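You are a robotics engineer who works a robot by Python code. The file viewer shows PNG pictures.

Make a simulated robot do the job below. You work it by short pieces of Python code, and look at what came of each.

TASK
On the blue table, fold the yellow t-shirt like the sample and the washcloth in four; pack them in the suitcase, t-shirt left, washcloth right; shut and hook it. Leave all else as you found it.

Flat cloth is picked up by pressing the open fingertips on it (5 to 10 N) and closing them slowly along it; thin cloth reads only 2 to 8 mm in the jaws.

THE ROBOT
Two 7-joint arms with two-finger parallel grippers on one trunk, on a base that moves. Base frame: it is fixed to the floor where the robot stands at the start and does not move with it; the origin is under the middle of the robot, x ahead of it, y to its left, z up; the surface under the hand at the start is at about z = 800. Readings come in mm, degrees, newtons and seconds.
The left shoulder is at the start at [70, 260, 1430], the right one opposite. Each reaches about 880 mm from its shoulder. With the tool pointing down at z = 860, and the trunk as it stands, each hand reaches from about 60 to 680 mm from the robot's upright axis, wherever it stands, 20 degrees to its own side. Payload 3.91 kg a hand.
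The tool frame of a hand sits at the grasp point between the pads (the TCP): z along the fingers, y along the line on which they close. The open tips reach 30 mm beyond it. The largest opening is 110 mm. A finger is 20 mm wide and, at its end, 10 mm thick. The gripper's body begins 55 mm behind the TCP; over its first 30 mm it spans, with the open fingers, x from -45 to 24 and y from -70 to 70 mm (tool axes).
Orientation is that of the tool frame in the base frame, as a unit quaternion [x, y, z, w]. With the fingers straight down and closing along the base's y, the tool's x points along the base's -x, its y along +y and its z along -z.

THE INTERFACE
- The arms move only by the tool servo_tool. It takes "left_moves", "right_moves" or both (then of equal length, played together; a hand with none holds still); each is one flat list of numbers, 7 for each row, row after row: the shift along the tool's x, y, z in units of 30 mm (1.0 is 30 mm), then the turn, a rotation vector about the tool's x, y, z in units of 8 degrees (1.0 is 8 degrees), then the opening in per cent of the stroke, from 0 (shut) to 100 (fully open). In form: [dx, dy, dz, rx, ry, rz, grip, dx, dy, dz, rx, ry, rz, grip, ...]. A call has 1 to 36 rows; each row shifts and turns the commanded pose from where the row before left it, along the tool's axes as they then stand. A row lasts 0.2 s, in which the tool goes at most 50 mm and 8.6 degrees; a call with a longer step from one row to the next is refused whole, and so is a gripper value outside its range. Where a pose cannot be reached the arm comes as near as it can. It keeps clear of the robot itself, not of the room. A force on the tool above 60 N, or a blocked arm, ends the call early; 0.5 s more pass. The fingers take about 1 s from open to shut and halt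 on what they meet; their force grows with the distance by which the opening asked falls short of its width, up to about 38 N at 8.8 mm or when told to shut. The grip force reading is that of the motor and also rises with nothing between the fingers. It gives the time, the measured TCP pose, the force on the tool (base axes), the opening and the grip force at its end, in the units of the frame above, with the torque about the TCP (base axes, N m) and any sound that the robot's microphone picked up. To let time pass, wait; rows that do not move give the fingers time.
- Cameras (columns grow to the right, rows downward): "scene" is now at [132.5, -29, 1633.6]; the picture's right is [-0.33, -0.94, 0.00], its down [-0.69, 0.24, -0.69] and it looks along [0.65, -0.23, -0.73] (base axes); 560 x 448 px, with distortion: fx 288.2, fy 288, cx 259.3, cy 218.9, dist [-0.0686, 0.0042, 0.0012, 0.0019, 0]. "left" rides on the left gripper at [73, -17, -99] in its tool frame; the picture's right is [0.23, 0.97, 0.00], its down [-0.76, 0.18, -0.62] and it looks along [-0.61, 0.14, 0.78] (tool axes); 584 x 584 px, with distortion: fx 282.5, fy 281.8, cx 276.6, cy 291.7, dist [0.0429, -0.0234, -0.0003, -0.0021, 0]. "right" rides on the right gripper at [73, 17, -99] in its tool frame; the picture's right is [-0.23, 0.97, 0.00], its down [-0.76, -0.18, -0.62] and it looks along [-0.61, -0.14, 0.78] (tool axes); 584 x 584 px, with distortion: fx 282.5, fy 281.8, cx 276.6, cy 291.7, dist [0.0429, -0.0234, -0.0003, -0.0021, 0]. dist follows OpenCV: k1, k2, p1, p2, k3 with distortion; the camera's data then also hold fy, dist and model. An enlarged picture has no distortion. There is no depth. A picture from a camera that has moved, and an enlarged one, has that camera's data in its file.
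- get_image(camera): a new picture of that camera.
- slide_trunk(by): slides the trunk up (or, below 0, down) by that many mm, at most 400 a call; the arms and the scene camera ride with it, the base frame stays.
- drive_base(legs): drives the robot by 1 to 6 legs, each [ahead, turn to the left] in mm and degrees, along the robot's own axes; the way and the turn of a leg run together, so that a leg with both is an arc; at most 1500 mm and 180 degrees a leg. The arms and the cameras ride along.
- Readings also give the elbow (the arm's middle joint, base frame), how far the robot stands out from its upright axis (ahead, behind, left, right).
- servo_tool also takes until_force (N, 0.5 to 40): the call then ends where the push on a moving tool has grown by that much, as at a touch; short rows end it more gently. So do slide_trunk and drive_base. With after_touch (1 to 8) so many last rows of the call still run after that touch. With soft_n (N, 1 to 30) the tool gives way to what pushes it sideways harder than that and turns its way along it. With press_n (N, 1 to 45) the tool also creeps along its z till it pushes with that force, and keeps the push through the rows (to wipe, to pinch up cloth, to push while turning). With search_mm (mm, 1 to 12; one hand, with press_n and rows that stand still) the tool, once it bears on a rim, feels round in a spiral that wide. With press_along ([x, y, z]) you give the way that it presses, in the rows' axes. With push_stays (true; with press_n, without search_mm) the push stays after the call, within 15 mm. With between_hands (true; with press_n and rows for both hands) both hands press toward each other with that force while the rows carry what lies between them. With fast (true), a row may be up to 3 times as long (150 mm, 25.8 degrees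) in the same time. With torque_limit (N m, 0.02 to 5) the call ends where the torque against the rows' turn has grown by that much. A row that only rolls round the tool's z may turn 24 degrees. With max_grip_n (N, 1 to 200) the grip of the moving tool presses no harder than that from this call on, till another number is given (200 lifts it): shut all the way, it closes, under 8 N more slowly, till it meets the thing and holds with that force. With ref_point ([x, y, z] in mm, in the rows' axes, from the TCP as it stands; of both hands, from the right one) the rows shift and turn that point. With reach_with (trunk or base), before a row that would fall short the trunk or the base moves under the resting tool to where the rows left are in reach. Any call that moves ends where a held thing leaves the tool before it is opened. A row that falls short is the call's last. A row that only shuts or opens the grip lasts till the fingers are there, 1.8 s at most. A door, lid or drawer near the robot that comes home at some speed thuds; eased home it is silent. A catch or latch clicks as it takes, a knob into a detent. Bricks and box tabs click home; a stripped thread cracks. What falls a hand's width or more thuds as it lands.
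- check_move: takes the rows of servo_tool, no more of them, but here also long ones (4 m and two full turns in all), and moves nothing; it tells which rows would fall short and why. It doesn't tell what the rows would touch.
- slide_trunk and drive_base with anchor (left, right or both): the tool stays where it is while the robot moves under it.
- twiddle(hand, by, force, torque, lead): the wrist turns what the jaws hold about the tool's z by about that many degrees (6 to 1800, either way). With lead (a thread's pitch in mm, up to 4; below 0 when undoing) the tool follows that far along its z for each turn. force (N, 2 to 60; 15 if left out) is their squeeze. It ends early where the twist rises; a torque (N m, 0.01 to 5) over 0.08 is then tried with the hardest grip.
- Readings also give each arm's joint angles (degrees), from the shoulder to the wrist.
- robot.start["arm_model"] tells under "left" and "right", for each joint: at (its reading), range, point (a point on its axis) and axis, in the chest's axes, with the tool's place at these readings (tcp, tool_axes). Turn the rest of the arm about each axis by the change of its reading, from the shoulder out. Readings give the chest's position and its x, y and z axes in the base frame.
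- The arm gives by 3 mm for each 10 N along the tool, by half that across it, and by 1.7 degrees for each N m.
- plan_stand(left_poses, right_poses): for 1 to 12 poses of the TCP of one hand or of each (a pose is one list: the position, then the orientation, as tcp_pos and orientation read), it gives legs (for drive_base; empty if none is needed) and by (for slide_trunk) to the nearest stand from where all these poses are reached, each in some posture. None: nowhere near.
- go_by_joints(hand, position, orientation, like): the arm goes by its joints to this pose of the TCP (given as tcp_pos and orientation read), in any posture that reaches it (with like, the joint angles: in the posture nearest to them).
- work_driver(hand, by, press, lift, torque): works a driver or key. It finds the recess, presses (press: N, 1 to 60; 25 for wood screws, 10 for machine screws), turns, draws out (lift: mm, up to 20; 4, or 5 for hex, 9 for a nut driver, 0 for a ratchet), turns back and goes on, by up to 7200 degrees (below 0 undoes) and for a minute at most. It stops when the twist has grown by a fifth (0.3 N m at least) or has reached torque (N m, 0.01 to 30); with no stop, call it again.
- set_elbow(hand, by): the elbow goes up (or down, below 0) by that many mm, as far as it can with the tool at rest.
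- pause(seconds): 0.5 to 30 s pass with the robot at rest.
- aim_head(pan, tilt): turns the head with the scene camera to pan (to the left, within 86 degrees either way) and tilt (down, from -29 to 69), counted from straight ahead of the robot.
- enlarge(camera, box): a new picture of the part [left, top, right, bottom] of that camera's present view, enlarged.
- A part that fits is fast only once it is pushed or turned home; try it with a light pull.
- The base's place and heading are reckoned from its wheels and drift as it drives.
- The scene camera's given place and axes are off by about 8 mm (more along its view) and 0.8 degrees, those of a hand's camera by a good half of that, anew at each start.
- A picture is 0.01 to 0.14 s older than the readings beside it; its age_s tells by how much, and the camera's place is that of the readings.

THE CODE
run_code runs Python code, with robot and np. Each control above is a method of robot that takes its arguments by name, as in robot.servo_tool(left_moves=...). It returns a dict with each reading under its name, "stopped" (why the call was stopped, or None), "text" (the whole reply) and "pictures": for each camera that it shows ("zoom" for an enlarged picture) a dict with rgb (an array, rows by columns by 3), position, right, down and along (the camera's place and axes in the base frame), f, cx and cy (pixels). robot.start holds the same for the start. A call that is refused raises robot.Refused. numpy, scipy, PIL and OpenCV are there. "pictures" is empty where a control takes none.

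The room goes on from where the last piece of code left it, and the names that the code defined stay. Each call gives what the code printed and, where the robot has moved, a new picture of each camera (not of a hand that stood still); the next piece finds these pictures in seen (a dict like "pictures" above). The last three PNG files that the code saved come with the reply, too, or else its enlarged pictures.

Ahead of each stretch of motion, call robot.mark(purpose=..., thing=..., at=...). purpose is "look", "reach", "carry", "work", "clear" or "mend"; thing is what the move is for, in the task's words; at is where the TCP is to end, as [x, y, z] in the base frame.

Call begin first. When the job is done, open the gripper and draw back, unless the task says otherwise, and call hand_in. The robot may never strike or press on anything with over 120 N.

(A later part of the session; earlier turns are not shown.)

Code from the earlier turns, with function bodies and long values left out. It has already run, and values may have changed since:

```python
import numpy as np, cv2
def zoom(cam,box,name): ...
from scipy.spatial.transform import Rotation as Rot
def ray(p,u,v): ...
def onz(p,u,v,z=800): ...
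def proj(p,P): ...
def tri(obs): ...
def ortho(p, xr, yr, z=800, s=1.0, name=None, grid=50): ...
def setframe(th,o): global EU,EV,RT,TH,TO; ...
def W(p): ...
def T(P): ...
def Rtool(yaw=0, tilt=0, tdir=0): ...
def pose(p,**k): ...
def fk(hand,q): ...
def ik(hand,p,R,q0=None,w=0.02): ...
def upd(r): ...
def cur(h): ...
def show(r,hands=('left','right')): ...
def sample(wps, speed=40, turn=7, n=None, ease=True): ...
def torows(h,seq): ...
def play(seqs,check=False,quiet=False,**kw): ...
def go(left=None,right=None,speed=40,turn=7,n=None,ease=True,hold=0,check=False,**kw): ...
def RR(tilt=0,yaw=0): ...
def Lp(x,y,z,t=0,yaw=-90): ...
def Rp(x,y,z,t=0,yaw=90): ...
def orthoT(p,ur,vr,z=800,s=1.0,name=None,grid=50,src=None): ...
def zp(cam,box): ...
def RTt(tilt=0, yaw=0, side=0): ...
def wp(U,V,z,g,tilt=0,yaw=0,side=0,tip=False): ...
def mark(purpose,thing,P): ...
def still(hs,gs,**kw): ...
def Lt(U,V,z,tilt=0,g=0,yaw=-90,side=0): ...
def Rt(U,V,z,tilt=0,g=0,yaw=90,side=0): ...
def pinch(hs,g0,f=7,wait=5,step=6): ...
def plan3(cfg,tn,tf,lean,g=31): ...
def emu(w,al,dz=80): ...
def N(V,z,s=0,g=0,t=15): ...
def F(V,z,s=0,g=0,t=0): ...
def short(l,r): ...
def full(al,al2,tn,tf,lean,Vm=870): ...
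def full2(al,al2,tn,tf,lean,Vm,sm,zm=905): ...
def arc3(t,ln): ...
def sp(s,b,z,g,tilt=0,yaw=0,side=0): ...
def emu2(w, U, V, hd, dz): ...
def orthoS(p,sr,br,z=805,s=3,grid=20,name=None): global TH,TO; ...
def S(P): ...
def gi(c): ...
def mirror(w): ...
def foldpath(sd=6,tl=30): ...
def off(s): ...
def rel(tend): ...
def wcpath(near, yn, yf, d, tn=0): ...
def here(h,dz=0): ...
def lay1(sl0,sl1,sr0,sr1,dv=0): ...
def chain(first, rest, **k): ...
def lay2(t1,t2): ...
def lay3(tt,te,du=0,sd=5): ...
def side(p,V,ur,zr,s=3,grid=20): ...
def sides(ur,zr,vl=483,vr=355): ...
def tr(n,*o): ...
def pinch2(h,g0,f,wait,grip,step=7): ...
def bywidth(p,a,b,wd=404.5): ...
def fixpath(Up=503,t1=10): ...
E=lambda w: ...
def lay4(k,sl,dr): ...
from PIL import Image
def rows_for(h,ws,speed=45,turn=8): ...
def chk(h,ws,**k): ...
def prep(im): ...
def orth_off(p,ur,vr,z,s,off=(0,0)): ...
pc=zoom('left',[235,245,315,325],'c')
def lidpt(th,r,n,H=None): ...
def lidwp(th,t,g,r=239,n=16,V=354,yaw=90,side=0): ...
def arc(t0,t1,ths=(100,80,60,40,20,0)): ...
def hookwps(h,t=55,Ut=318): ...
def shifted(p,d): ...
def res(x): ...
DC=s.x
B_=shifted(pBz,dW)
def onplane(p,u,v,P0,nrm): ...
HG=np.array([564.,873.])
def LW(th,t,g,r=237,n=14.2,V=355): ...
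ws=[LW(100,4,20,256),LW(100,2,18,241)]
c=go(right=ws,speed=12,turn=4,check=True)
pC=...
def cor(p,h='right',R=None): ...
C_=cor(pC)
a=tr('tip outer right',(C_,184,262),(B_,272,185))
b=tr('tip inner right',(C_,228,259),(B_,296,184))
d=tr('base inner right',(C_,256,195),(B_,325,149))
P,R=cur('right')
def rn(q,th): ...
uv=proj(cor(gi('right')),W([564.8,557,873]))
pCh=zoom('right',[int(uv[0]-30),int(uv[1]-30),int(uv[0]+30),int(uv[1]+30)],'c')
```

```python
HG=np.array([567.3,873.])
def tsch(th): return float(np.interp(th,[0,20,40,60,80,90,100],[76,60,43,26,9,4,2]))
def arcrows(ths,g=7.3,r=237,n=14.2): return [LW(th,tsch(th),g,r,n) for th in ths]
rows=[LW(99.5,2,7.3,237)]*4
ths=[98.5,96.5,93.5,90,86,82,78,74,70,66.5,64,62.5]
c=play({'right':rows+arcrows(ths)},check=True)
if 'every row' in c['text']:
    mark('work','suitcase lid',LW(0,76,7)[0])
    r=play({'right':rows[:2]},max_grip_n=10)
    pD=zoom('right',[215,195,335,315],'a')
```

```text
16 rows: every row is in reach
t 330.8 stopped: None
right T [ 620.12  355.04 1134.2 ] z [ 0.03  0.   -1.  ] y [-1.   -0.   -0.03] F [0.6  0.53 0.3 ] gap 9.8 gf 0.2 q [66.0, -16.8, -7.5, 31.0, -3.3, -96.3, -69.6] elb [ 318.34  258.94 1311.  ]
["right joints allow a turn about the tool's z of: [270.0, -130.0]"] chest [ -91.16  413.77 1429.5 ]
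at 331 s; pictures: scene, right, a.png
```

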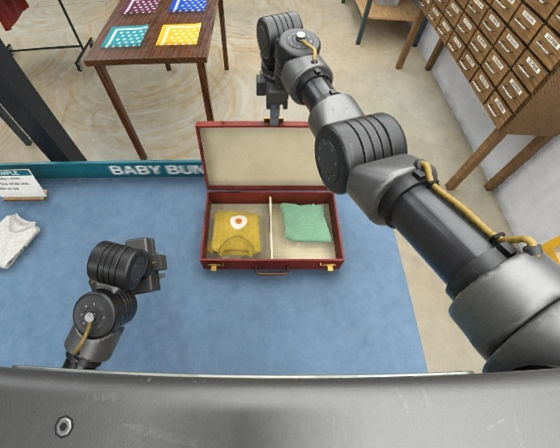

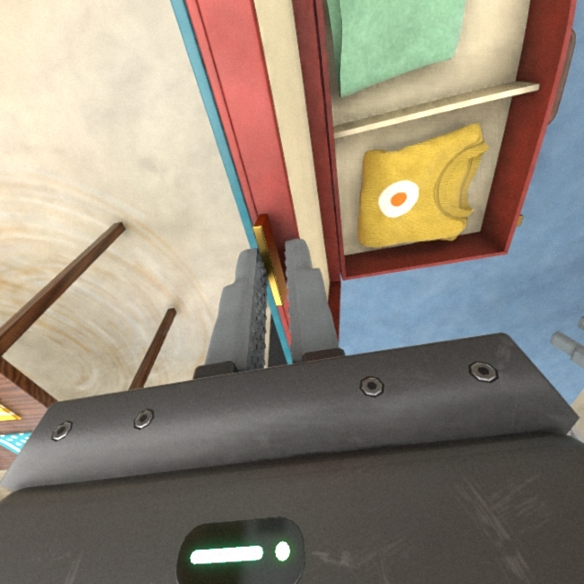

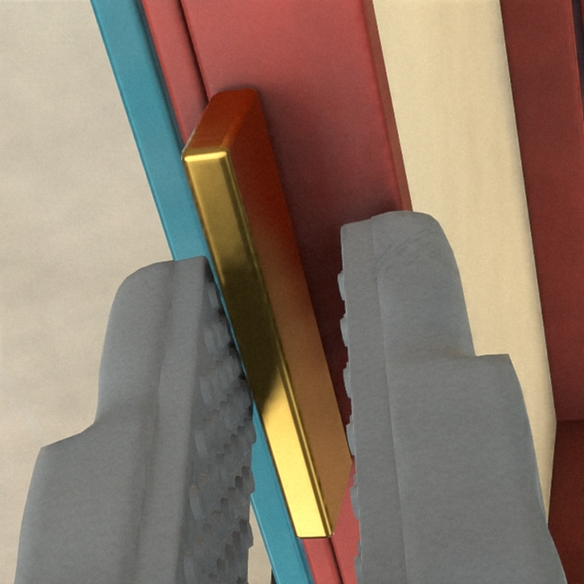

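```python
r=play({'right':arcrows(ths)})
pE=zoom('right',[215,195,335,315],'a')
ps=zoom('scene',[235,110,315,200],'b')
```

```text
t 334.3 stopped: None
right T [ 457.91  354.12 1116.9 ] z [ 0.4  -0.   -0.92] y [-0.92 -0.   -0.4 ] F [-0.52 -0.32 -0.4 ] gap 9.8 gf 0.2 q [28.3, -6.3, -29.2, 103.8, -8.6, -111.0, -53.4] elb [ 176.12  203.88 1113.  ]
["right joints allow a turn about the tool's z of: [10.0, -60.0]"] chest [ -91.37  413.86 1429.5 ]
at 334 s; pictures: scene, right, a.png, b.png
```

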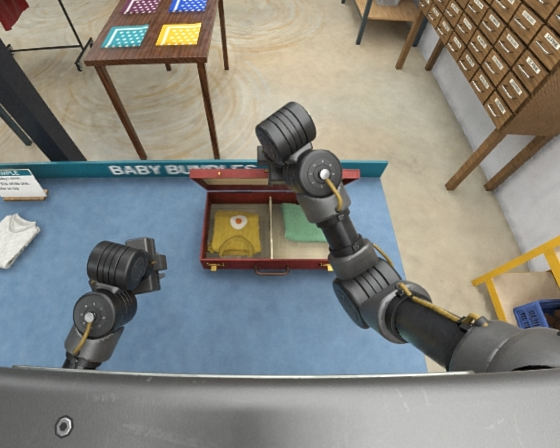

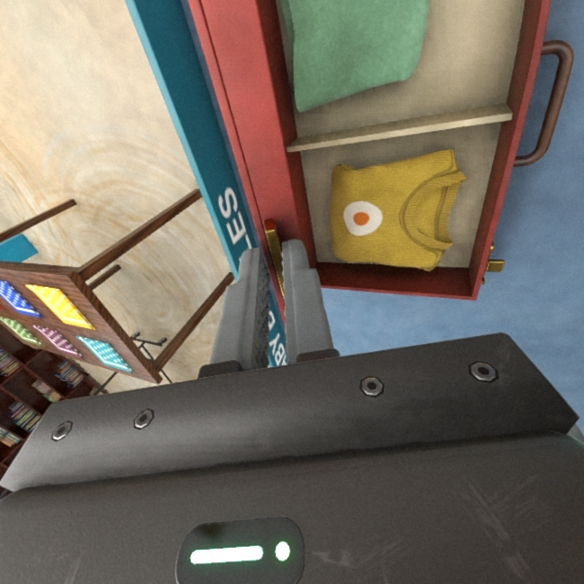

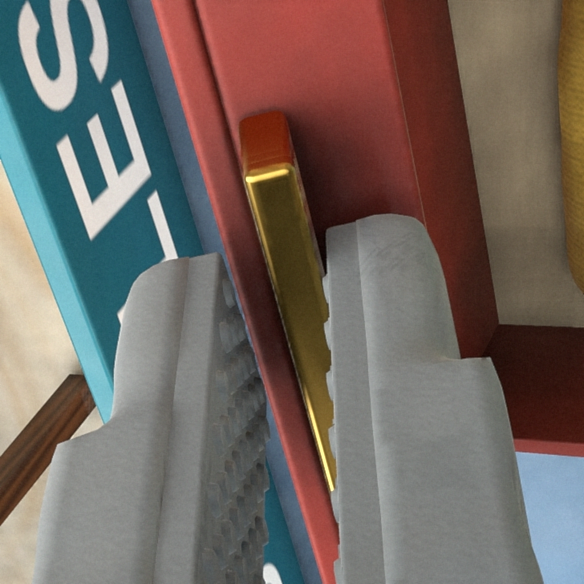

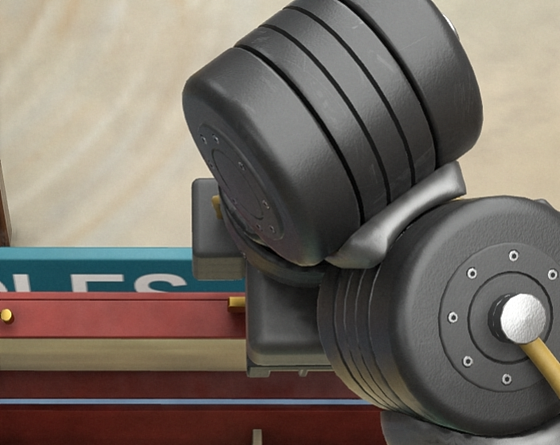

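```python
def tooltab(p,pts,Vend,P=None,R=None):
    if P is None: P,R=cur('right')
    q=shifted(p,R.apply(DC))
    for n,uv in pts.items():
        X=onplane(q,*uv,W([0,Vend,0]),RT@np.array([0,1.,0])); print(n,np.round(R.inv().apply(X-P),1),T(X))
Pd=W([620.12,355.04,1134.2]);Rd=RTt(1.9,90,0)
tooltab(pD,dict(tip_in=(227,153),base_in=(256,90)),332,Pd,Rd)
tooltab(pE,dict(tip_in=(291,167),base_in=(287,113)),332)
print(chk('right',arcrows([55,45,35,25,15,5,0]),speed=20,turn=5))
```

```text
tip_in [23.  -1.4 24.2] [ 622.28  332.   1110.09]
base_in [23.   1.1 37.7] [ 620.23  332.   1096.52]
tip_in [22.   4.9 20.3] [ 461.58  332.   1096.41]
base_in [22.   4.4 32.7] [ 467.02  332.   1085.28]
(15, 'every row is in reach')
at 334 s; pictures: scene
```

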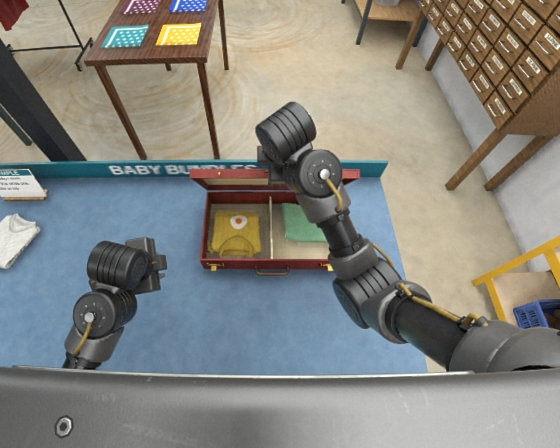

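```python
ths2=[60.5,57,53,49,45,41,37,33,29,25.5,22.5,20.5]
rows=[LW(th,tsch(th),7.3,np.interp(th,[20,62],[239,237]),14.2,np.interp(th,[20,62],[354,355])) for th in ths2]
c=play({'right':rows},check=True)
if 'every row' in c['text']:
    r=play({'right':rows})
    pF=zoom('right',[215,195,335,315],'a')
```

```text
12 rows: every row is in reach
t 337.1 stopped: None
right T [323.65 353.9  983.8 ] z [ 0.86  0.01 -0.5 ] y [-0.5  -0.   -0.86] F [-0.29 -1.19 -0.8 ] gap 9.8 gf 0.4 q [57.3, 9.4, -120.1, 110.3, -31.9, -104.3, 60.3] elb [ 282.36  110.96 1213.  ]
["right joints allow a turn about the tool's z of: [130.0, -40.0]"] chest [ -91.37  413.86 1429.6 ]
at 337 s; pictures: scene, right, a.png
```

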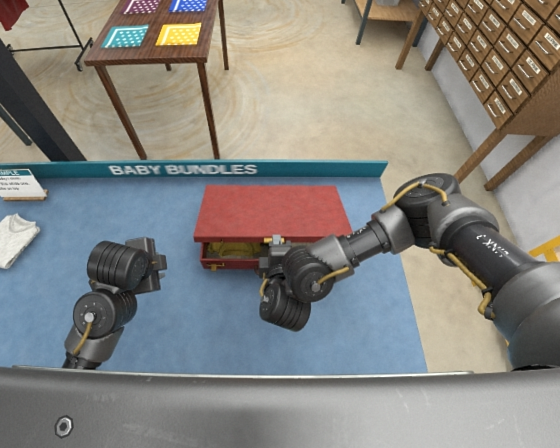

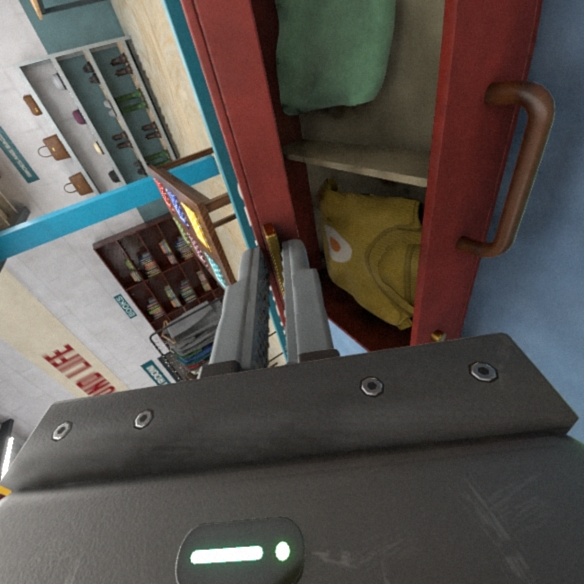

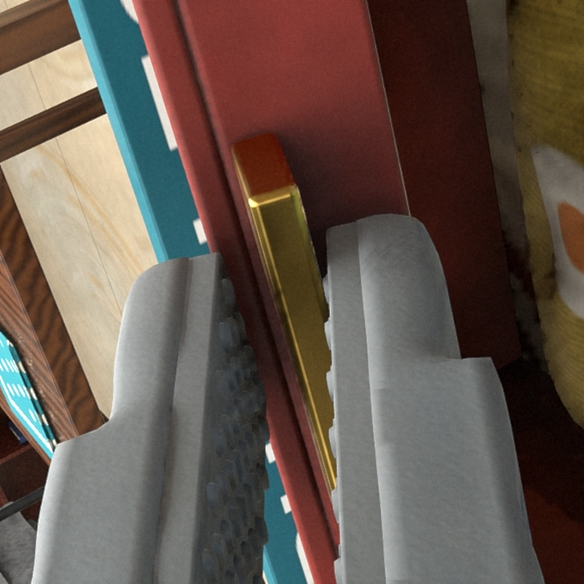

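```python
tooltab(pF,dict(tip_in=(296,194),base_in=(279,135)),331)
ps=zoom('scene',[252,225,302,265],'a')
rows=[LW(th,tsch(th),7.3,239,14.2,354) for th in [19,16,13,10,7.5,5,3,1.5,0.5,-0.3]]
c=play({'right':rows},check=True)
P,R=cur('right');print(T(P+R.apply([0,0,30])))
```

```text
tip_in [23.   6.  12.7] [331.71 331.   972.17]
base_in [23.   4.4 25.4] [343.52 331.   967.24]
10 rows: every row is in reach
[349.58 354.08 968.72]
at 337 s; pictures: scene, a.png
```

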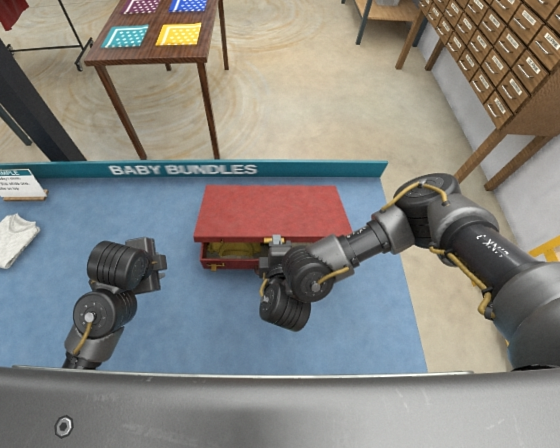

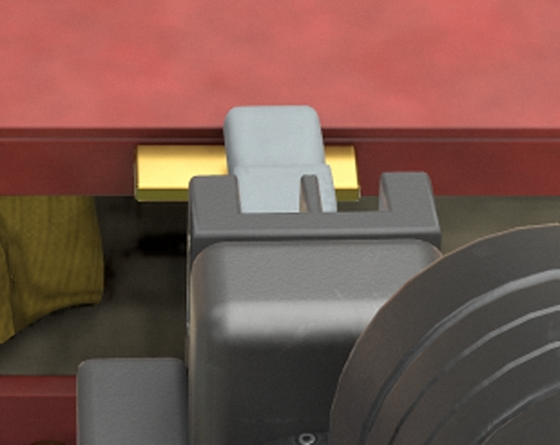

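```python
rows=[LW(th,tsch(th),7.3,239,14.2,354) for th in [19,16,13,10,7.5,5,3.2,1.8,0.8,0.1,-0.4]]
r=play({'right':rows})
pG=zoom('right',[215,195,335,315],'a')
ps=zoom('scene',[190,200,360,300],'b')
```

```text
t 339.7 stopped: None
right T [299.53 354.6  893.6 ] z [ 0.97 -0.   -0.24] y [-0.24  0.   -0.97] F [ 0.35 -1.3  -0.3 ] gap 9.7 gf 0.0 q [49.4, -6.0, -142.5, 83.6, -35.0, -111.4, 86.5] elb [ 242.81  205.47 1167.  ]
["right joints allow a turn about the tool's z of: [90.0, -60.0]"] chest [ -91.37  413.71 1429.2 ]
at 340 s; pictures: scene, right, a.png, b.png
```

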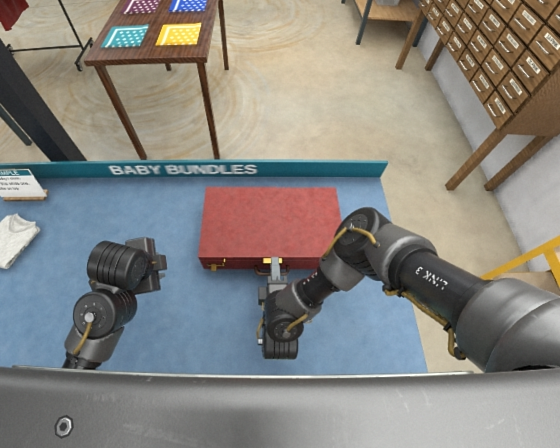

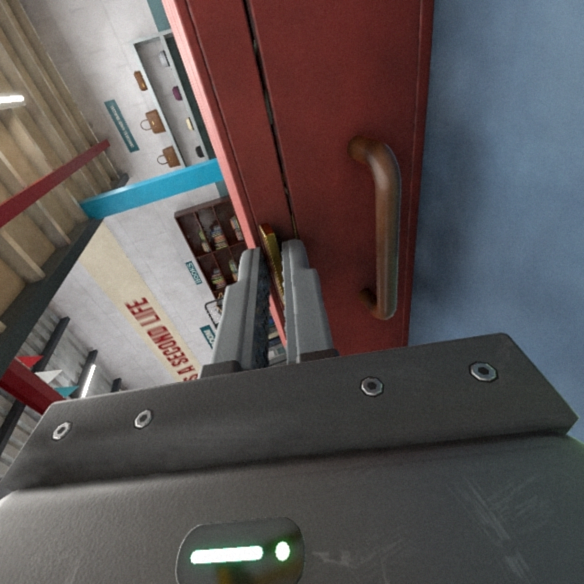

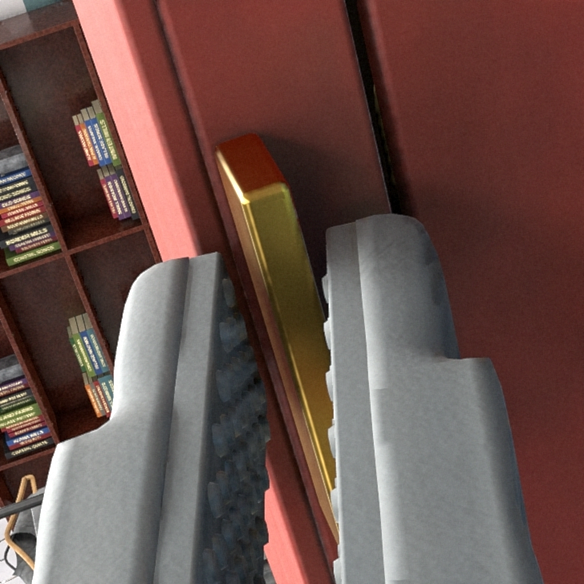

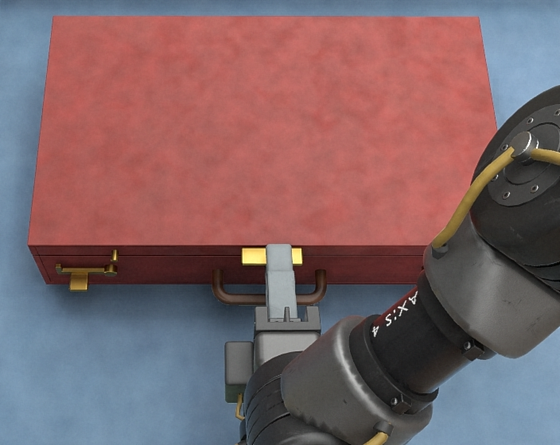

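```python
ph=zoom('scene',[196,245,236,280],'a')
pt2=zoom('scene',[252,245,298,285],'b')
pl=gi('left'); uv=proj(pl,W([325,510,860])); print(uv,T(pl['position']))
plz=zoom('left',[int(uv[0]-50),int(uv[1]-50),int(uv[0]+50),int(uv[1]+50)],'c')
```

```text
[231.24 301.87] [ 216.65  707.86 1062.5 ]
at 340 s; pictures: a.png, b.png, c.png
```

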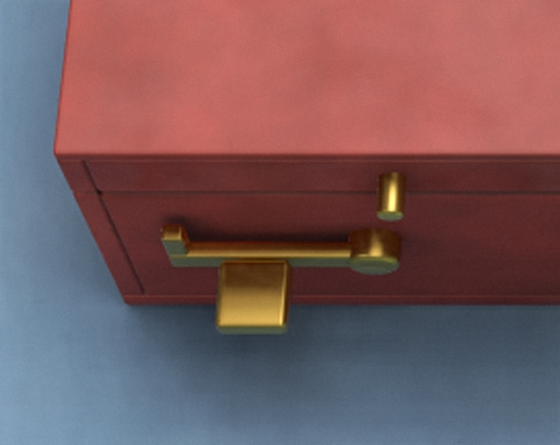

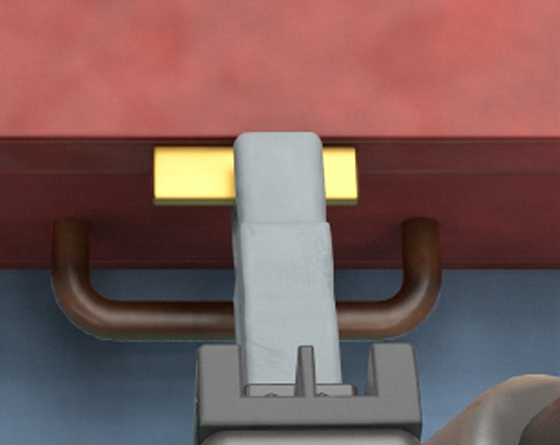

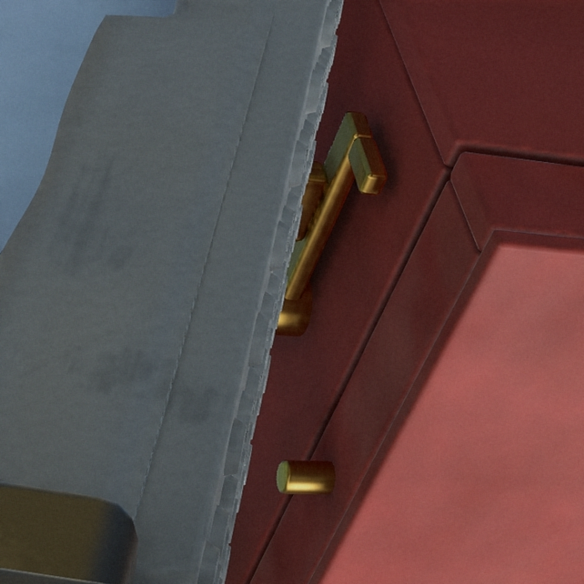

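```python
P,R=cur('right'); X=P+R.apply([0,-13.8,30]); print(T(X)); Y=onz(pt2,278,132,X[2]); print(T(Y)); dS=X-Y; print('scene offset',dS@RT)
S1=shifted(ph,dS);S2=shifted(pt2,dS)
print('tab',T(onz(S2,154,199,889.7)),T(onz(S2,356,199,889.7)),'lid top edge',T(onz(S2,100,137,894)),T(onz(S2,500,135,894)))
print('lid corner',T(onz(S1,55,155,894)),'edge',T(onz(S1,390,155,894)),'box bottom',T(onz(S1,126,305,801)))
a=tr('lid top corner',(S1,55,155),(plz,492,229))
tr('box corner',(S1,76,194),(plz,452,165))
tr('pin end',(S1,390,215),(plz,282,477))
tr('hook tip',(S1,172,232),(plz,372,178))
eU=RT@np.array([1.,0,0])
for U in (325,327,329):
    print(U,'pivot',T(onplane(S1,373,264,W([U,0,0]),eU)),'pin',T(onplane(S1,390,215,W([U,0,0]),eU)))
pcs=shifted(pc,RT@np.array([0,0,0.]))
tr('pivot face',(S1,373,264),(pcs,180,438))
tr('paddle front top outer',(S1,219,325),(pcs,180,288))
tr('paddle front top inner',(S1,287,325),(pcs,147,358))
tr('paddle root top outer',(S1,222,264),(pcs,262,300))
tr('paddle front bottom outer',(S1,219,334),(pcs,168,266))
tr('arm end',(S1,171,266),(pcs,292,218))
```

```text
[331.99 354.4  899.69]
[325.36 364.03 899.69]
scene offset [ 6.63 -9.63  0.  ]
tab [319.39 384.44 889.7 ] [318.42 335.75 889.7 ] lid top edge [333.89 397.18 894.  ] [332.49 300.29 894.  ]
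lid corner [337.29 560.44 894.  ] edge [335.87 489.03 894.  ] box bottom [337.77 560.93 801.  ]
lid top corner [335.74 560.01 893.72] [1.6 1.6]
box corner [333.94 558.48 877.27] [1.1 1.1]
pin end [324.95 489.4  885.11] [0.8 0.8]
hook tip [331.12 540.14 860.57] [1.3 1.3]
325 pivot [325.   496.06 858.26] pin [325.   489.31 887.07]
327 pivot [327.   496.71 853.01] pin [327.   489.92 882.02]
329 pivot [329.   497.37 847.76] pin [329.   490.53 876.97]
pivot face [328.25 497.14 848.57] [0.4 0.4]
paddle front top outer [314.21 530.33 850.22] [0.3 0.3]
paddle front top inner [314.28 515.45 849.98] [0. 0.]
paddle root top outer [328.01 530.38 851.15] [0.4 0.4]
paddle front bottom outer [313.47 530.85 846.  ] [0.5 0.5]
arm end [329.76 542.65 845.78] [0.4 0.4]
at 340 s; pictures: none, as the robot has not moved
```

```python
HK={'left':dict(s=1,V=497.,z=849.,Uf=314.),'right':dict(s=-1,V=223.,z=849.,Uf=309.)}
def hookwp(h,ph,t=52,rr=26,ov=9,back=0,yaw=None,half=10.5):
    k=HK[h]; s=k['s']; a=np.radians(ph); tt=np.radians(t)
    # contact on the paddle's trailing face
    dv=rr*np.cos(a)+2.5*np.sin(a); dz=rr*np.sin(a)-2.5*np.cos(a)
    U=k['Uf']+ov-9*np.cos(tt)-back
    z=k['z']+dz-9*np.sin(tt)-ov/np.tan(tt)
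    if ph<0: V=k['V']+s*(rr+half*0.4)
    else: V=k['V']+s*(dv+half*min(1,0.4+ph/40))
    return wp(U,V,z,0,t,-90*s if yaw is None else yaw,0,tip=True)
P,R=cur('right')
out=[wp(300,354,889,7.3,74,90,0,tip=True)]
for t in (52,45,35):
    ws=out+[wp(275,260,850,0,t+5,90,0,tip=True),hookwp('right',-18,t,back=22),hookwp('right',-18,t)]+[hookwp('right',p_,t) for p_ in (0,30,60,90)]+[hookwp('right',80,t,back=60)]
    print(t,chk('right',ws,speed=30,turn=7))
    ws=[wp(285,580,880,0,t-10,-88,0,tip=True),hookwp('left',-18,t,back=22),hookwp('left',-18,t)]+[hookwp('left',p_,t) for p_ in (0,30,60,90)]+[hookwp('left',80,t,back=60)]
    print(t,chk('left',ws,speed=30,turn=7))
```

```text
52 (12, 'right hand would fall short: row 8 (row 8: joint 3, 5 at its end (1 is at the shoulder); short by 27.0 mm and 2.0 degrees; another posture of the arm reaches the last pose)')
52 (11, 'every row is in reach')
45 (12, 'right hand would fall short: row 7, 8 (row 7: joint 3 at its end (1 is at the shoulder); short by 22.0 mm and 2.0 degrees; another posture of the arm reaches the last pose)')
45 (11, 'every row is in reach')
35 (13, 'right hand would fall short: row 7, 8, 9 (row 7: joint 3 at its end (1 is at the shoulder); short by 6.0 mm and 0.0 degrees; another posture of the arm reaches the last pose)')
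35 (11, 'every row is in reach')
at 340 s; pictures: scene
```

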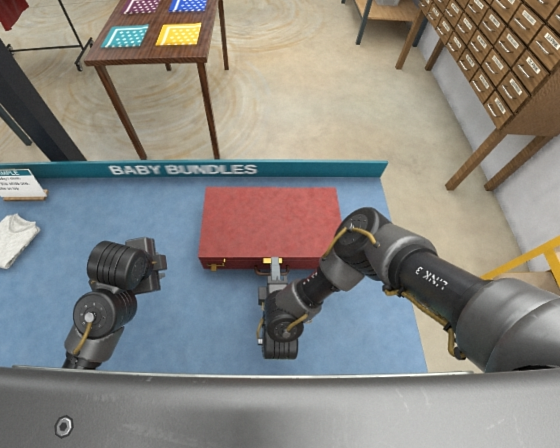

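```python
def hookwp(h,ph,t=52,rr=26,ov=9,back=0,yaw=None,half=10.5,az=0):
    k=HK[h]; s=k['s']; a=np.radians(ph); tt=np.radians(t)
    dv=rr*np.cos(a)+2.5*np.sin(a); dz=rr*np.sin(a)-2.5*np.cos(a)
    U=k['Uf']+ov-9*np.cos(tt)-back
    z=k['z']+dz-9*np.sin(tt)-ov/np.tan(tt)
    if ph<0: V=k['V']+s*(rr+half*0.4)
    else: V=k['V']+s*(dv+half*min(1,0.4+ph/40))
    w=wp(U,V,z,0,t,-90*s if yaw is None else yaw,0,tip=True)
    if az:
        Q=Rot.from_euler('z',az,degrees=True); c=W([k['Uf']-back,V,z]); w=(c+Q.apply(w[0]-c),Q*w[1],0)
    return w
for t,az in [(52,-8),(52,-14),(52,-20),(45,-12),(45,-20),(56,-12)]:
    ws=out+[wp(275,270,855,0,t+5,90,0,tip=True),hookwp('right',-18,t,back=22,az=az),hookwp('right',-18,t,az=az)]+[hookwp('right',p_,t,az=az) for p_ in (0,30,60,90)]+[hookwp('right',80,t,back=60,az=az)]
    print(t,az,chk('right',ws,speed=10,turn=4))
```

```text
52 -8 (34, 'every row is in reach')
52 -14 (33, 'every row is in reach')
52 -20 (33, 'every row is in reach')
45 -12 (33, 'every row is in reach')
45 -20 (33, 'every row is in reach')
56 -12 (34, 'every row is in reach')
at 340 s; pictures: scene
```

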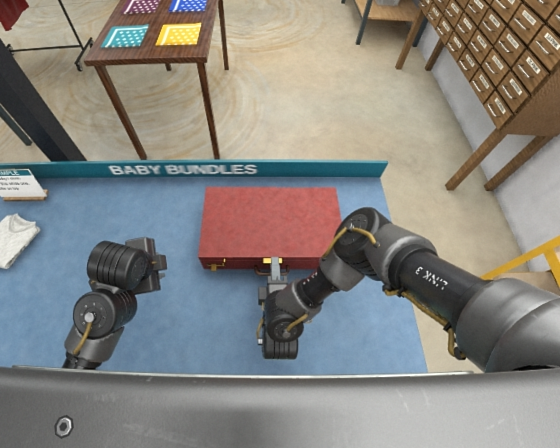

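```python
Rr=[wp(300,354,889,7.3,74,90,0,tip=True),wp(275,270,860,0,57,90,0,tip=True),hookwp('right',-20,52,back=20,az=-10)]
L=[wp(286,628,935,22,25,-82,0,tip=True),wp(280,570,870,0,43,-88,0,tip=True),hookwp('left',-20,52,back=20)]
c=go(left=L,right=Rr,speed=30,turn=6,check=True)
if 'every row' in c['text']:
    mark('reach','suitcase hooks',L[-1][0])
    r=go(left=L,right=Rr,speed=30,turn=6)
    pHL=zoom('left',[190,150,370,330],'a')
    pHR=zoom('right',[190,150,370,330],'b')
    ps=zoom('scene',[190,200,360,300],'c')
```

```text
9 rows: every row is in reach
t 342.8 stopped: None
left T [273.74 527.12 841.7 ] z [ 0.79  0.   -0.61] y [ 0.61 -0.    0.79] F [ 0.63 -0.11  0.4 ] gap 0.0 gf 29.4 q [53.6, 3.1, -145.5, 94.4, -23.8, -92.1, 79.8] elb [ 273.28  669.04 1184.  ]
right T [269.3 196.2 842.4] z [ 0.78 -0.14 -0.61] y [-0.61  0.1  -0.79] F [ 0.19 -0.37 -0.5 ] gap 0.0 gf 16.1 q [53.4, 11.2, -143.5, 96.4, -42.8, -93.7, 101.3] elb [ 258.48   91.16 1186.  ]
["left joints allow a turn about the tool's z of: [300.0, -90.0]", "right joints allow a turn about the tool's z of: [80.0, -300.0]"] chest [ -91.48  414.29 1429.4 ]
at 343 s; pictures: scene, right, left, a.png, b.png, c.png
```

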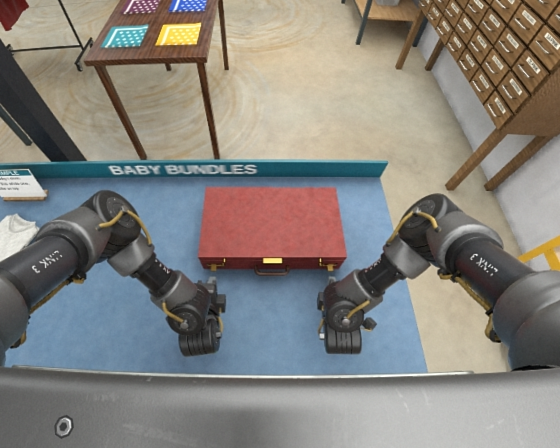

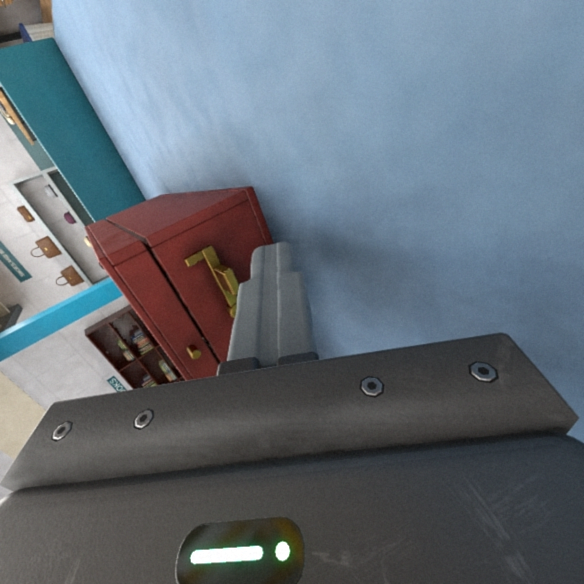

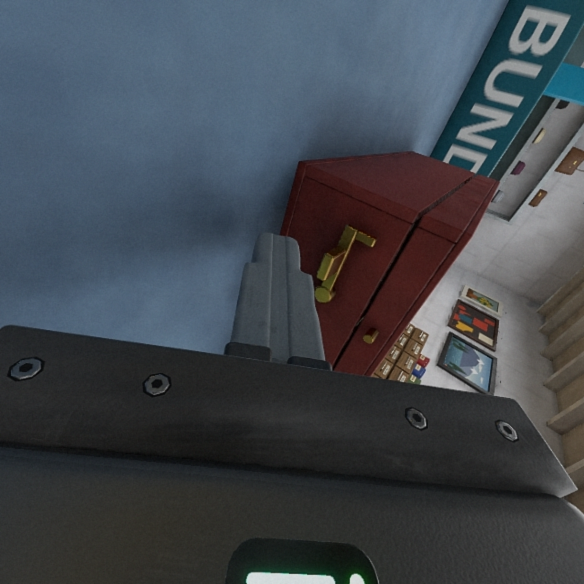

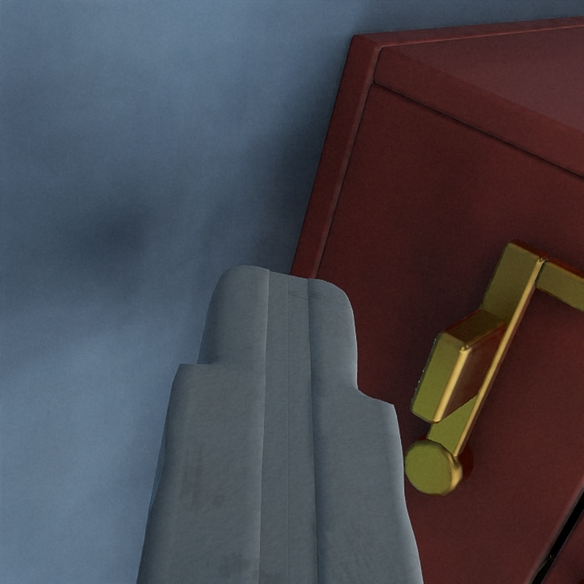

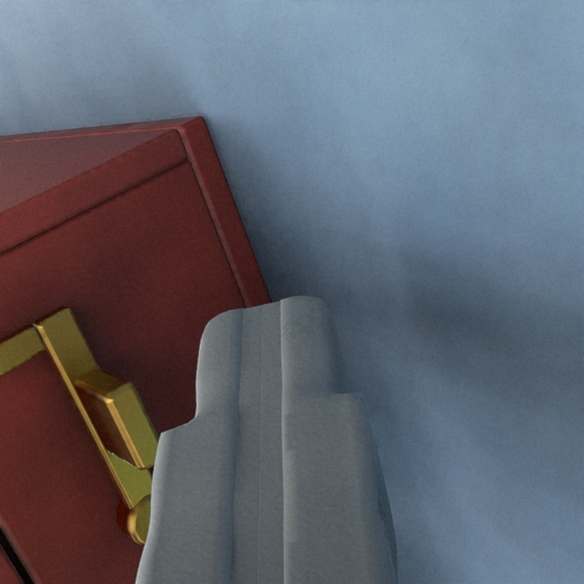

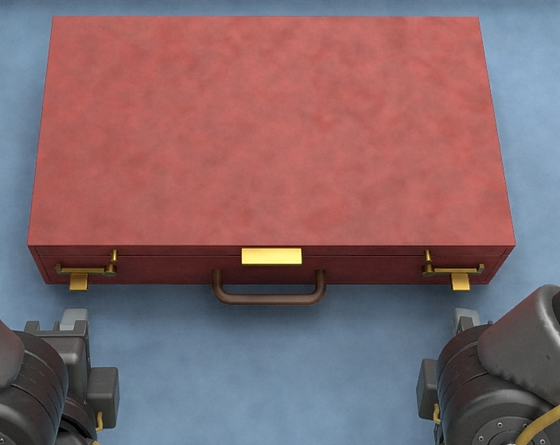

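```python
sL=zoom('scene',[196,250,246,305],'a'); sR=zoom('scene',[305,250,355,305],'b')
hL=zp('left',[290,210,410,360]); hR=zp('right',[160,230,280,380])
Image.fromarray(np.hstack([hL['rgb'],hR['rgb']])).save('c.png'); print(hL['rgb'].shape,sL['rgb'].shape)
for h in ('left','right'):
    P,R=cur(h); print(h,T(P+R.apply([0,0,30])))
```

```text
(584, 584, 3) (445, 560, 3)
left [297.41 527.16 823.27]
right [292.61 192.06 823.97]
at 343 s; pictures: a.png, b.png, c.png
```

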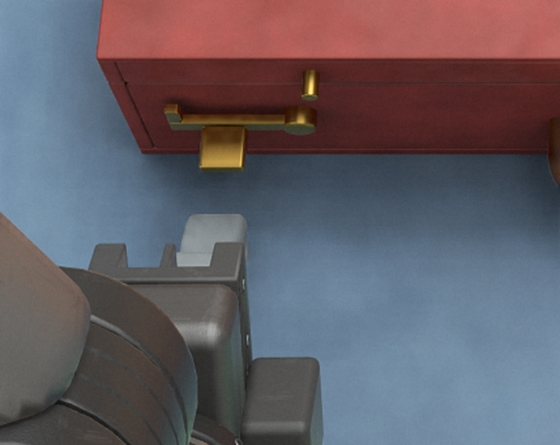

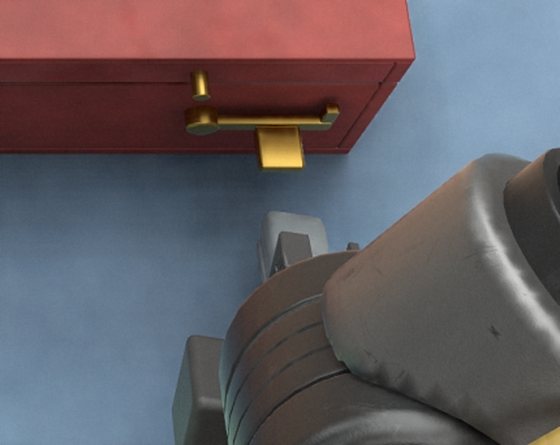

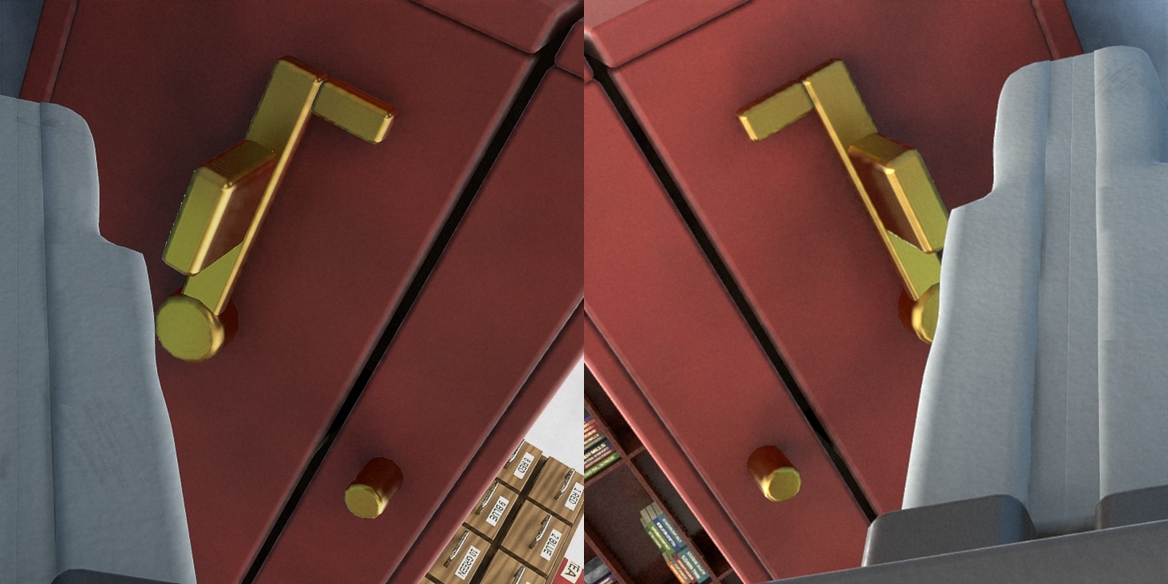

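```python
P,R=cur('left'); X=P+R.apply([0,8.5,29.5]); dL=X-onz(sL,217,214,X[2]); print(dL@RT)
P,R=cur('right'); X=P+R.apply([0,-8.5,29.5]); dR=X-onz(sR,294,215,X[2]); print(dR@RT)
SL=shifted(sL,dL);SR=shifted(sR,dR);HR=cor(hR)
print('left'); P,R=cur('left'); print('tip pix',proj(hL,P+R.apply([10,0,30])),proj(pHL,P+R.apply([10,0,30])))
tr('pivot face',(SL,300,127),(hL,186,328))
tr('pin end',(SL,310,96),(hL,363,500))
tr('paddle front top outer',(SL,200,167),(hL,226,184))
tr('paddle front top inner',(SL,242,167),(hL,192,273))
tr('barb top',(SL,166,108),(hL,387,116))
print('right')
tr('pin end',(SR,202,96),(HR,782-584,484))
tr('paddle front top outer',(SR,304,167),(HR,889-584,166))
tr('paddle front top inner',(SR,262,167),(HR,932-584,252))
tr('barb top',(SR,340,110),(HR,744-584,115))
for U in (321,323): print('pivot',T(onplane(SR,203,127,W([U,0,0]),eU)))
```

```text
[  4.9  -10.28   0.  ]
[ 7.38 -9.83  0.  ]
left
tip pix [24.88 84.76] [294.93 263.59]
pivot face [327.55 496.94 846.87] [0.3 0.3]
pin end [324.53 489.53 883.89] [0.2 0.2]
paddle front top outer [312.96 530.96 848.43] [0.3 0.3]
paddle front top inner [312.51 516.31 848.96] [0.2 0.2]
barb top [330.57 542.25 859.96] [0.2 0.2]
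right
pin end [322.45 230.59 881.58] [0.7 0.7]
paddle front top outer [309.08 189.75 847.49] [0.1 0.1]
paddle front top inner [309.31 204.54 847.35] [0.3 0.3]
barb top [325.28 177.82 858.96] [0.7 0.7]
pivot [321.   225.32 857.02]
pivot [323.   224.07 851.68]
at 343 s; pictures: none, as the robot has not moved
```

```python
def op(p,u,v,U): return T(onplane(p,u,v,W([U,0,0]),eU))
pv=op(hL,186,328,327.5); pin=op(hL,363,500,324.5); print(pv,pin,np.linalg.norm((pin-pv)[1:]), np.linalg.norm(op(hL,346,494,324.5)-op(hL,382,508,324.5)))
for U in (329.5,330.5):
    for n,uv in dict(arm_end_lo=(281,59),arm_end_hi=(322,78),barb_in_root=(314,110),barb_in_tip=(376,143),barb_out_tip=(388,115)).items(): print(U,n,np.round(op(hL,*uv,U)-pv,1))
# gap along the front and the side
for uv in [(440,222),(452,228)]: print(op(hL,*uv,335.5))
g1=zoom('left',[400,160,500,260],'a')
```

```text
[327.5  496.6  846.72] [324.5  489.32 883.82] 37.81625560297343 5.641376484213343
329.5 arm_end_lo [ 2.  46.2 -3.3]
329.5 arm_end_hi [ 2.  46.4  3.1]
329.5 barb_in_root [ 2.  41.9  3.9]
329.5 barb_in_tip [ 2.  41.8 13.7]
329.5 barb_out_tip [ 2.  46.  13.4]
330.5 arm_end_lo [ 3.  45.8 -3.7]
330.5 arm_end_hi [ 3.  46.1  2.8]
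330.5 barb_in_root [ 3.  41.4  3.7]
330.5 barb_in_tip [ 3.  41.3 13.5]
330.5 barb_out_tip [ 3.  45.6 13.2]
[335.5  529.87 872.14]
[335.5  529.92 873.96]
at 343 s; pictures: a.png
```

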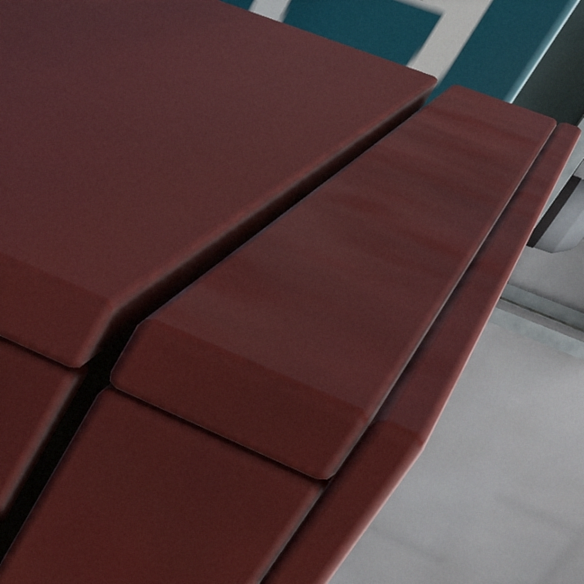

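```python
HK={'left':dict(s=1,V=496.8,z=846.5,Uf=313.),'right':dict(s=-1,V=223.3,z=845.5,Uf=309.)}
phs=[-14,0,15,30,45,60,72]
L=[hookwp('left',p_,52,ov=8) for p_ in phs]; Rr=[hookwp('right',p_,52,ov=8,az=-10) for p_ in phs]
for w in L: print(T(w[0]+w[1].apply([0,0,30])))
c=go(left=L,right=Rr,speed=6,turn=4,check=True)
if 'every row' in c['text']:
    mark('work','suitcase hooks',hookwp('left',92,52,ov=8)[0])
    r=go(left=L,right=Rr,speed=6,turn=4)
    ps=zoom('scene',[190,230,360,310],'c')
    hL2=zoom('left',[210,160,410,360],'a'); hR2=zoom('right',[150,160,350,360],'b')
```

```text
[315.46 527.   824.44]
[315.46 527.   830.66]
[315.46 530.7  837.47]
[315.46 531.07 843.99]
[315.46 527.45 849.77]
[315.46 522.47 854.42]
[315.46 517.71 857.11]
12 rows: every row is in reach
t 345.6 stopped: None
left T [292.38 517.97 875.3 ] z [ 0.79  0.   -0.61] y [ 0.61 -0.    0.79] F [0.28 1.05 0.6 ] gap 0.0 gf 29.8 q [56.3, 6.6, -139.0, 99.8, -25.3, -93.3, 74.6] elb [ 285.87  689.53 1200.  ]
right T [288.02 205.68 874.5 ] z [ 0.78 -0.14 -0.61] y [-0.61  0.1  -0.79] F [ 0.08 -1.   -0.6 ] gap 0.0 gf 16.5 q [55.4, 15.4, -136.0, 102.0, -44.4, -95.0, 94.6] elb [ 264.07   66.73 1201.  ]
["left joints allow a turn about the tool's z of: [280.0, -110.0]", "right joints allow a turn about the tool's z of: [90.0, -290.0]"] chest [ -91.18  413.49 1429.4 ]
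at 346 s; pictures: scene, right, left, c.png, a.png, b.png
```

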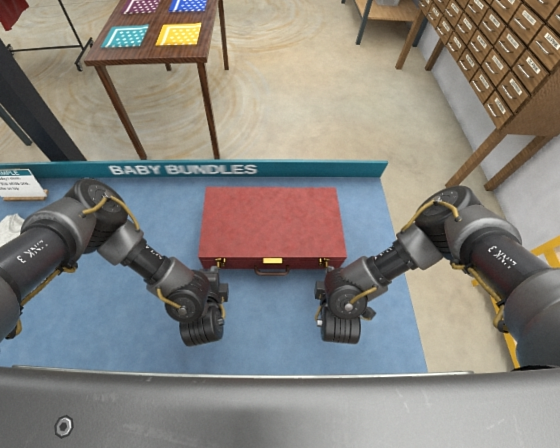

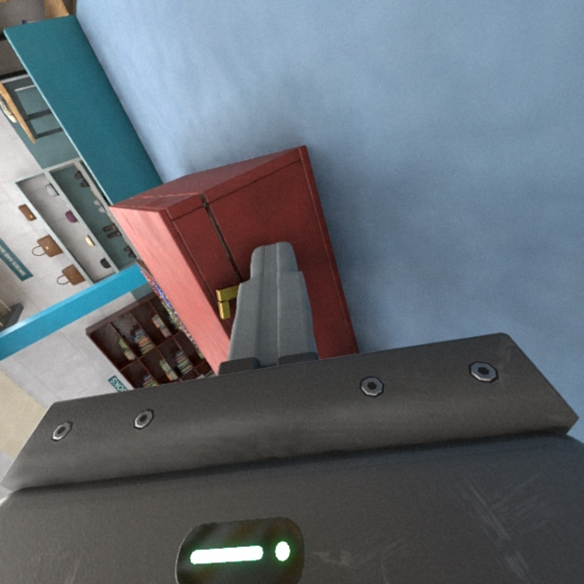

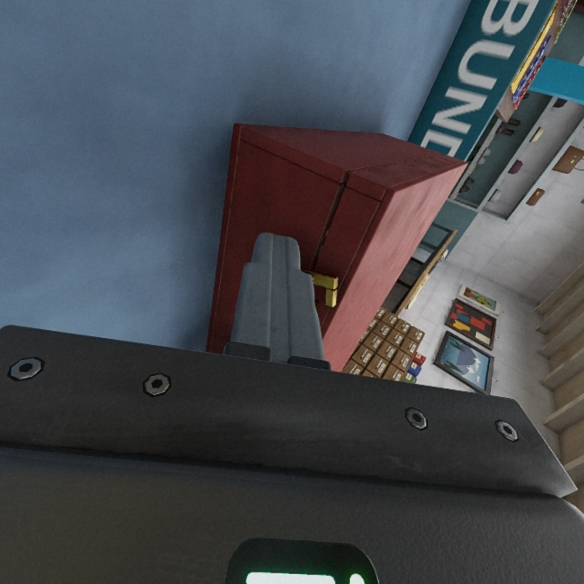

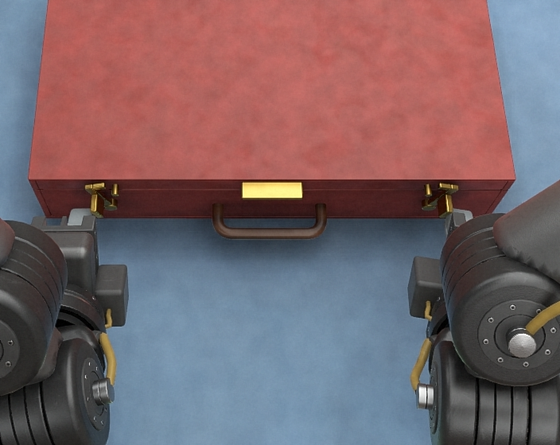

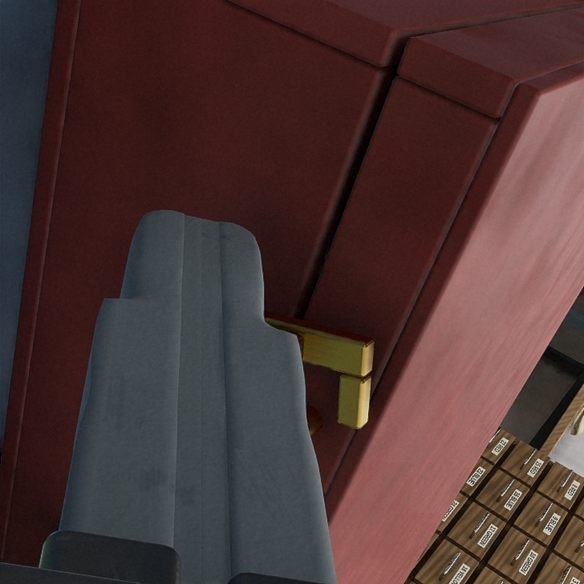

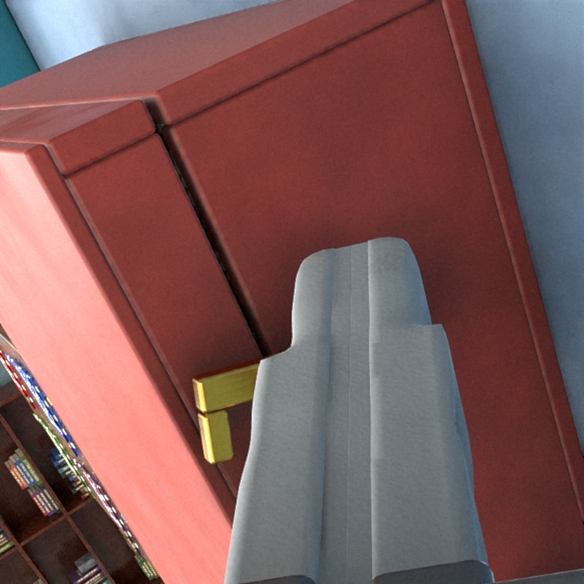

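```python
sq={}
for h in ('left','right'):
    P,R=cur(h); s=HK[h]['s']
    sq[h]=[(P+RT@np.array([0,-s*d,min(d*0.35,3.5)]),R,0) for d in (2.5,5,7,8.5,9.7,10.9,12,13)]
c=play(sq,check=True)
if 'every row' in c['text']:
    r=play(sq,until_force=3)
    sL=zoom('scene',[203,250,237,280],'a'); sR=zoom('scene',[308,250,342,280],'b')
```

```text
8 rows: every row is in reach
t 347.3 stopped: stopped in row 6 (right hand): the force on the tool changed by as much as was asked; the commanded pose now lies on the row's line, as far along as the tool got
left T [292.5 510.6 877.9] z [ 0.79  0.   -0.62] y [ 0.62 -0.    0.79] F [0.46 0.54 0.6 ] gap 0.0 gf 29.5 q [55.8, 6.6, -137.4, 99.8, -25.6, -93.6, 73.2] elb [ 283.71  688.95 1198.  ]
right T [288.32 213.03 876.9 ] z [ 0.78 -0.14 -0.61] y [-0.61  0.1  -0.79] F [ 0.07 -1.14 -0.4 ] gap 0.0 gf 16.4 q [54.7, 15.7, -134.0, 102.2, -44.5, -95.6, 92.8] elb [ 261.91   66.16 1198.  ]
["left joints allow a turn about the tool's z of: [280.0, -120.0]", "right joints allow a turn about the tool's z of: [100.0, -290.0]", "stopped in row 6 (right hand): the force on the tool changed by as much as was asked; the commanded pose now lies on the row's line, as far along as the tool got"] chest [ -91.18  413.49 1429.4 ]
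at 347 s; pictures: scene, right, left, a.png, b.png
```

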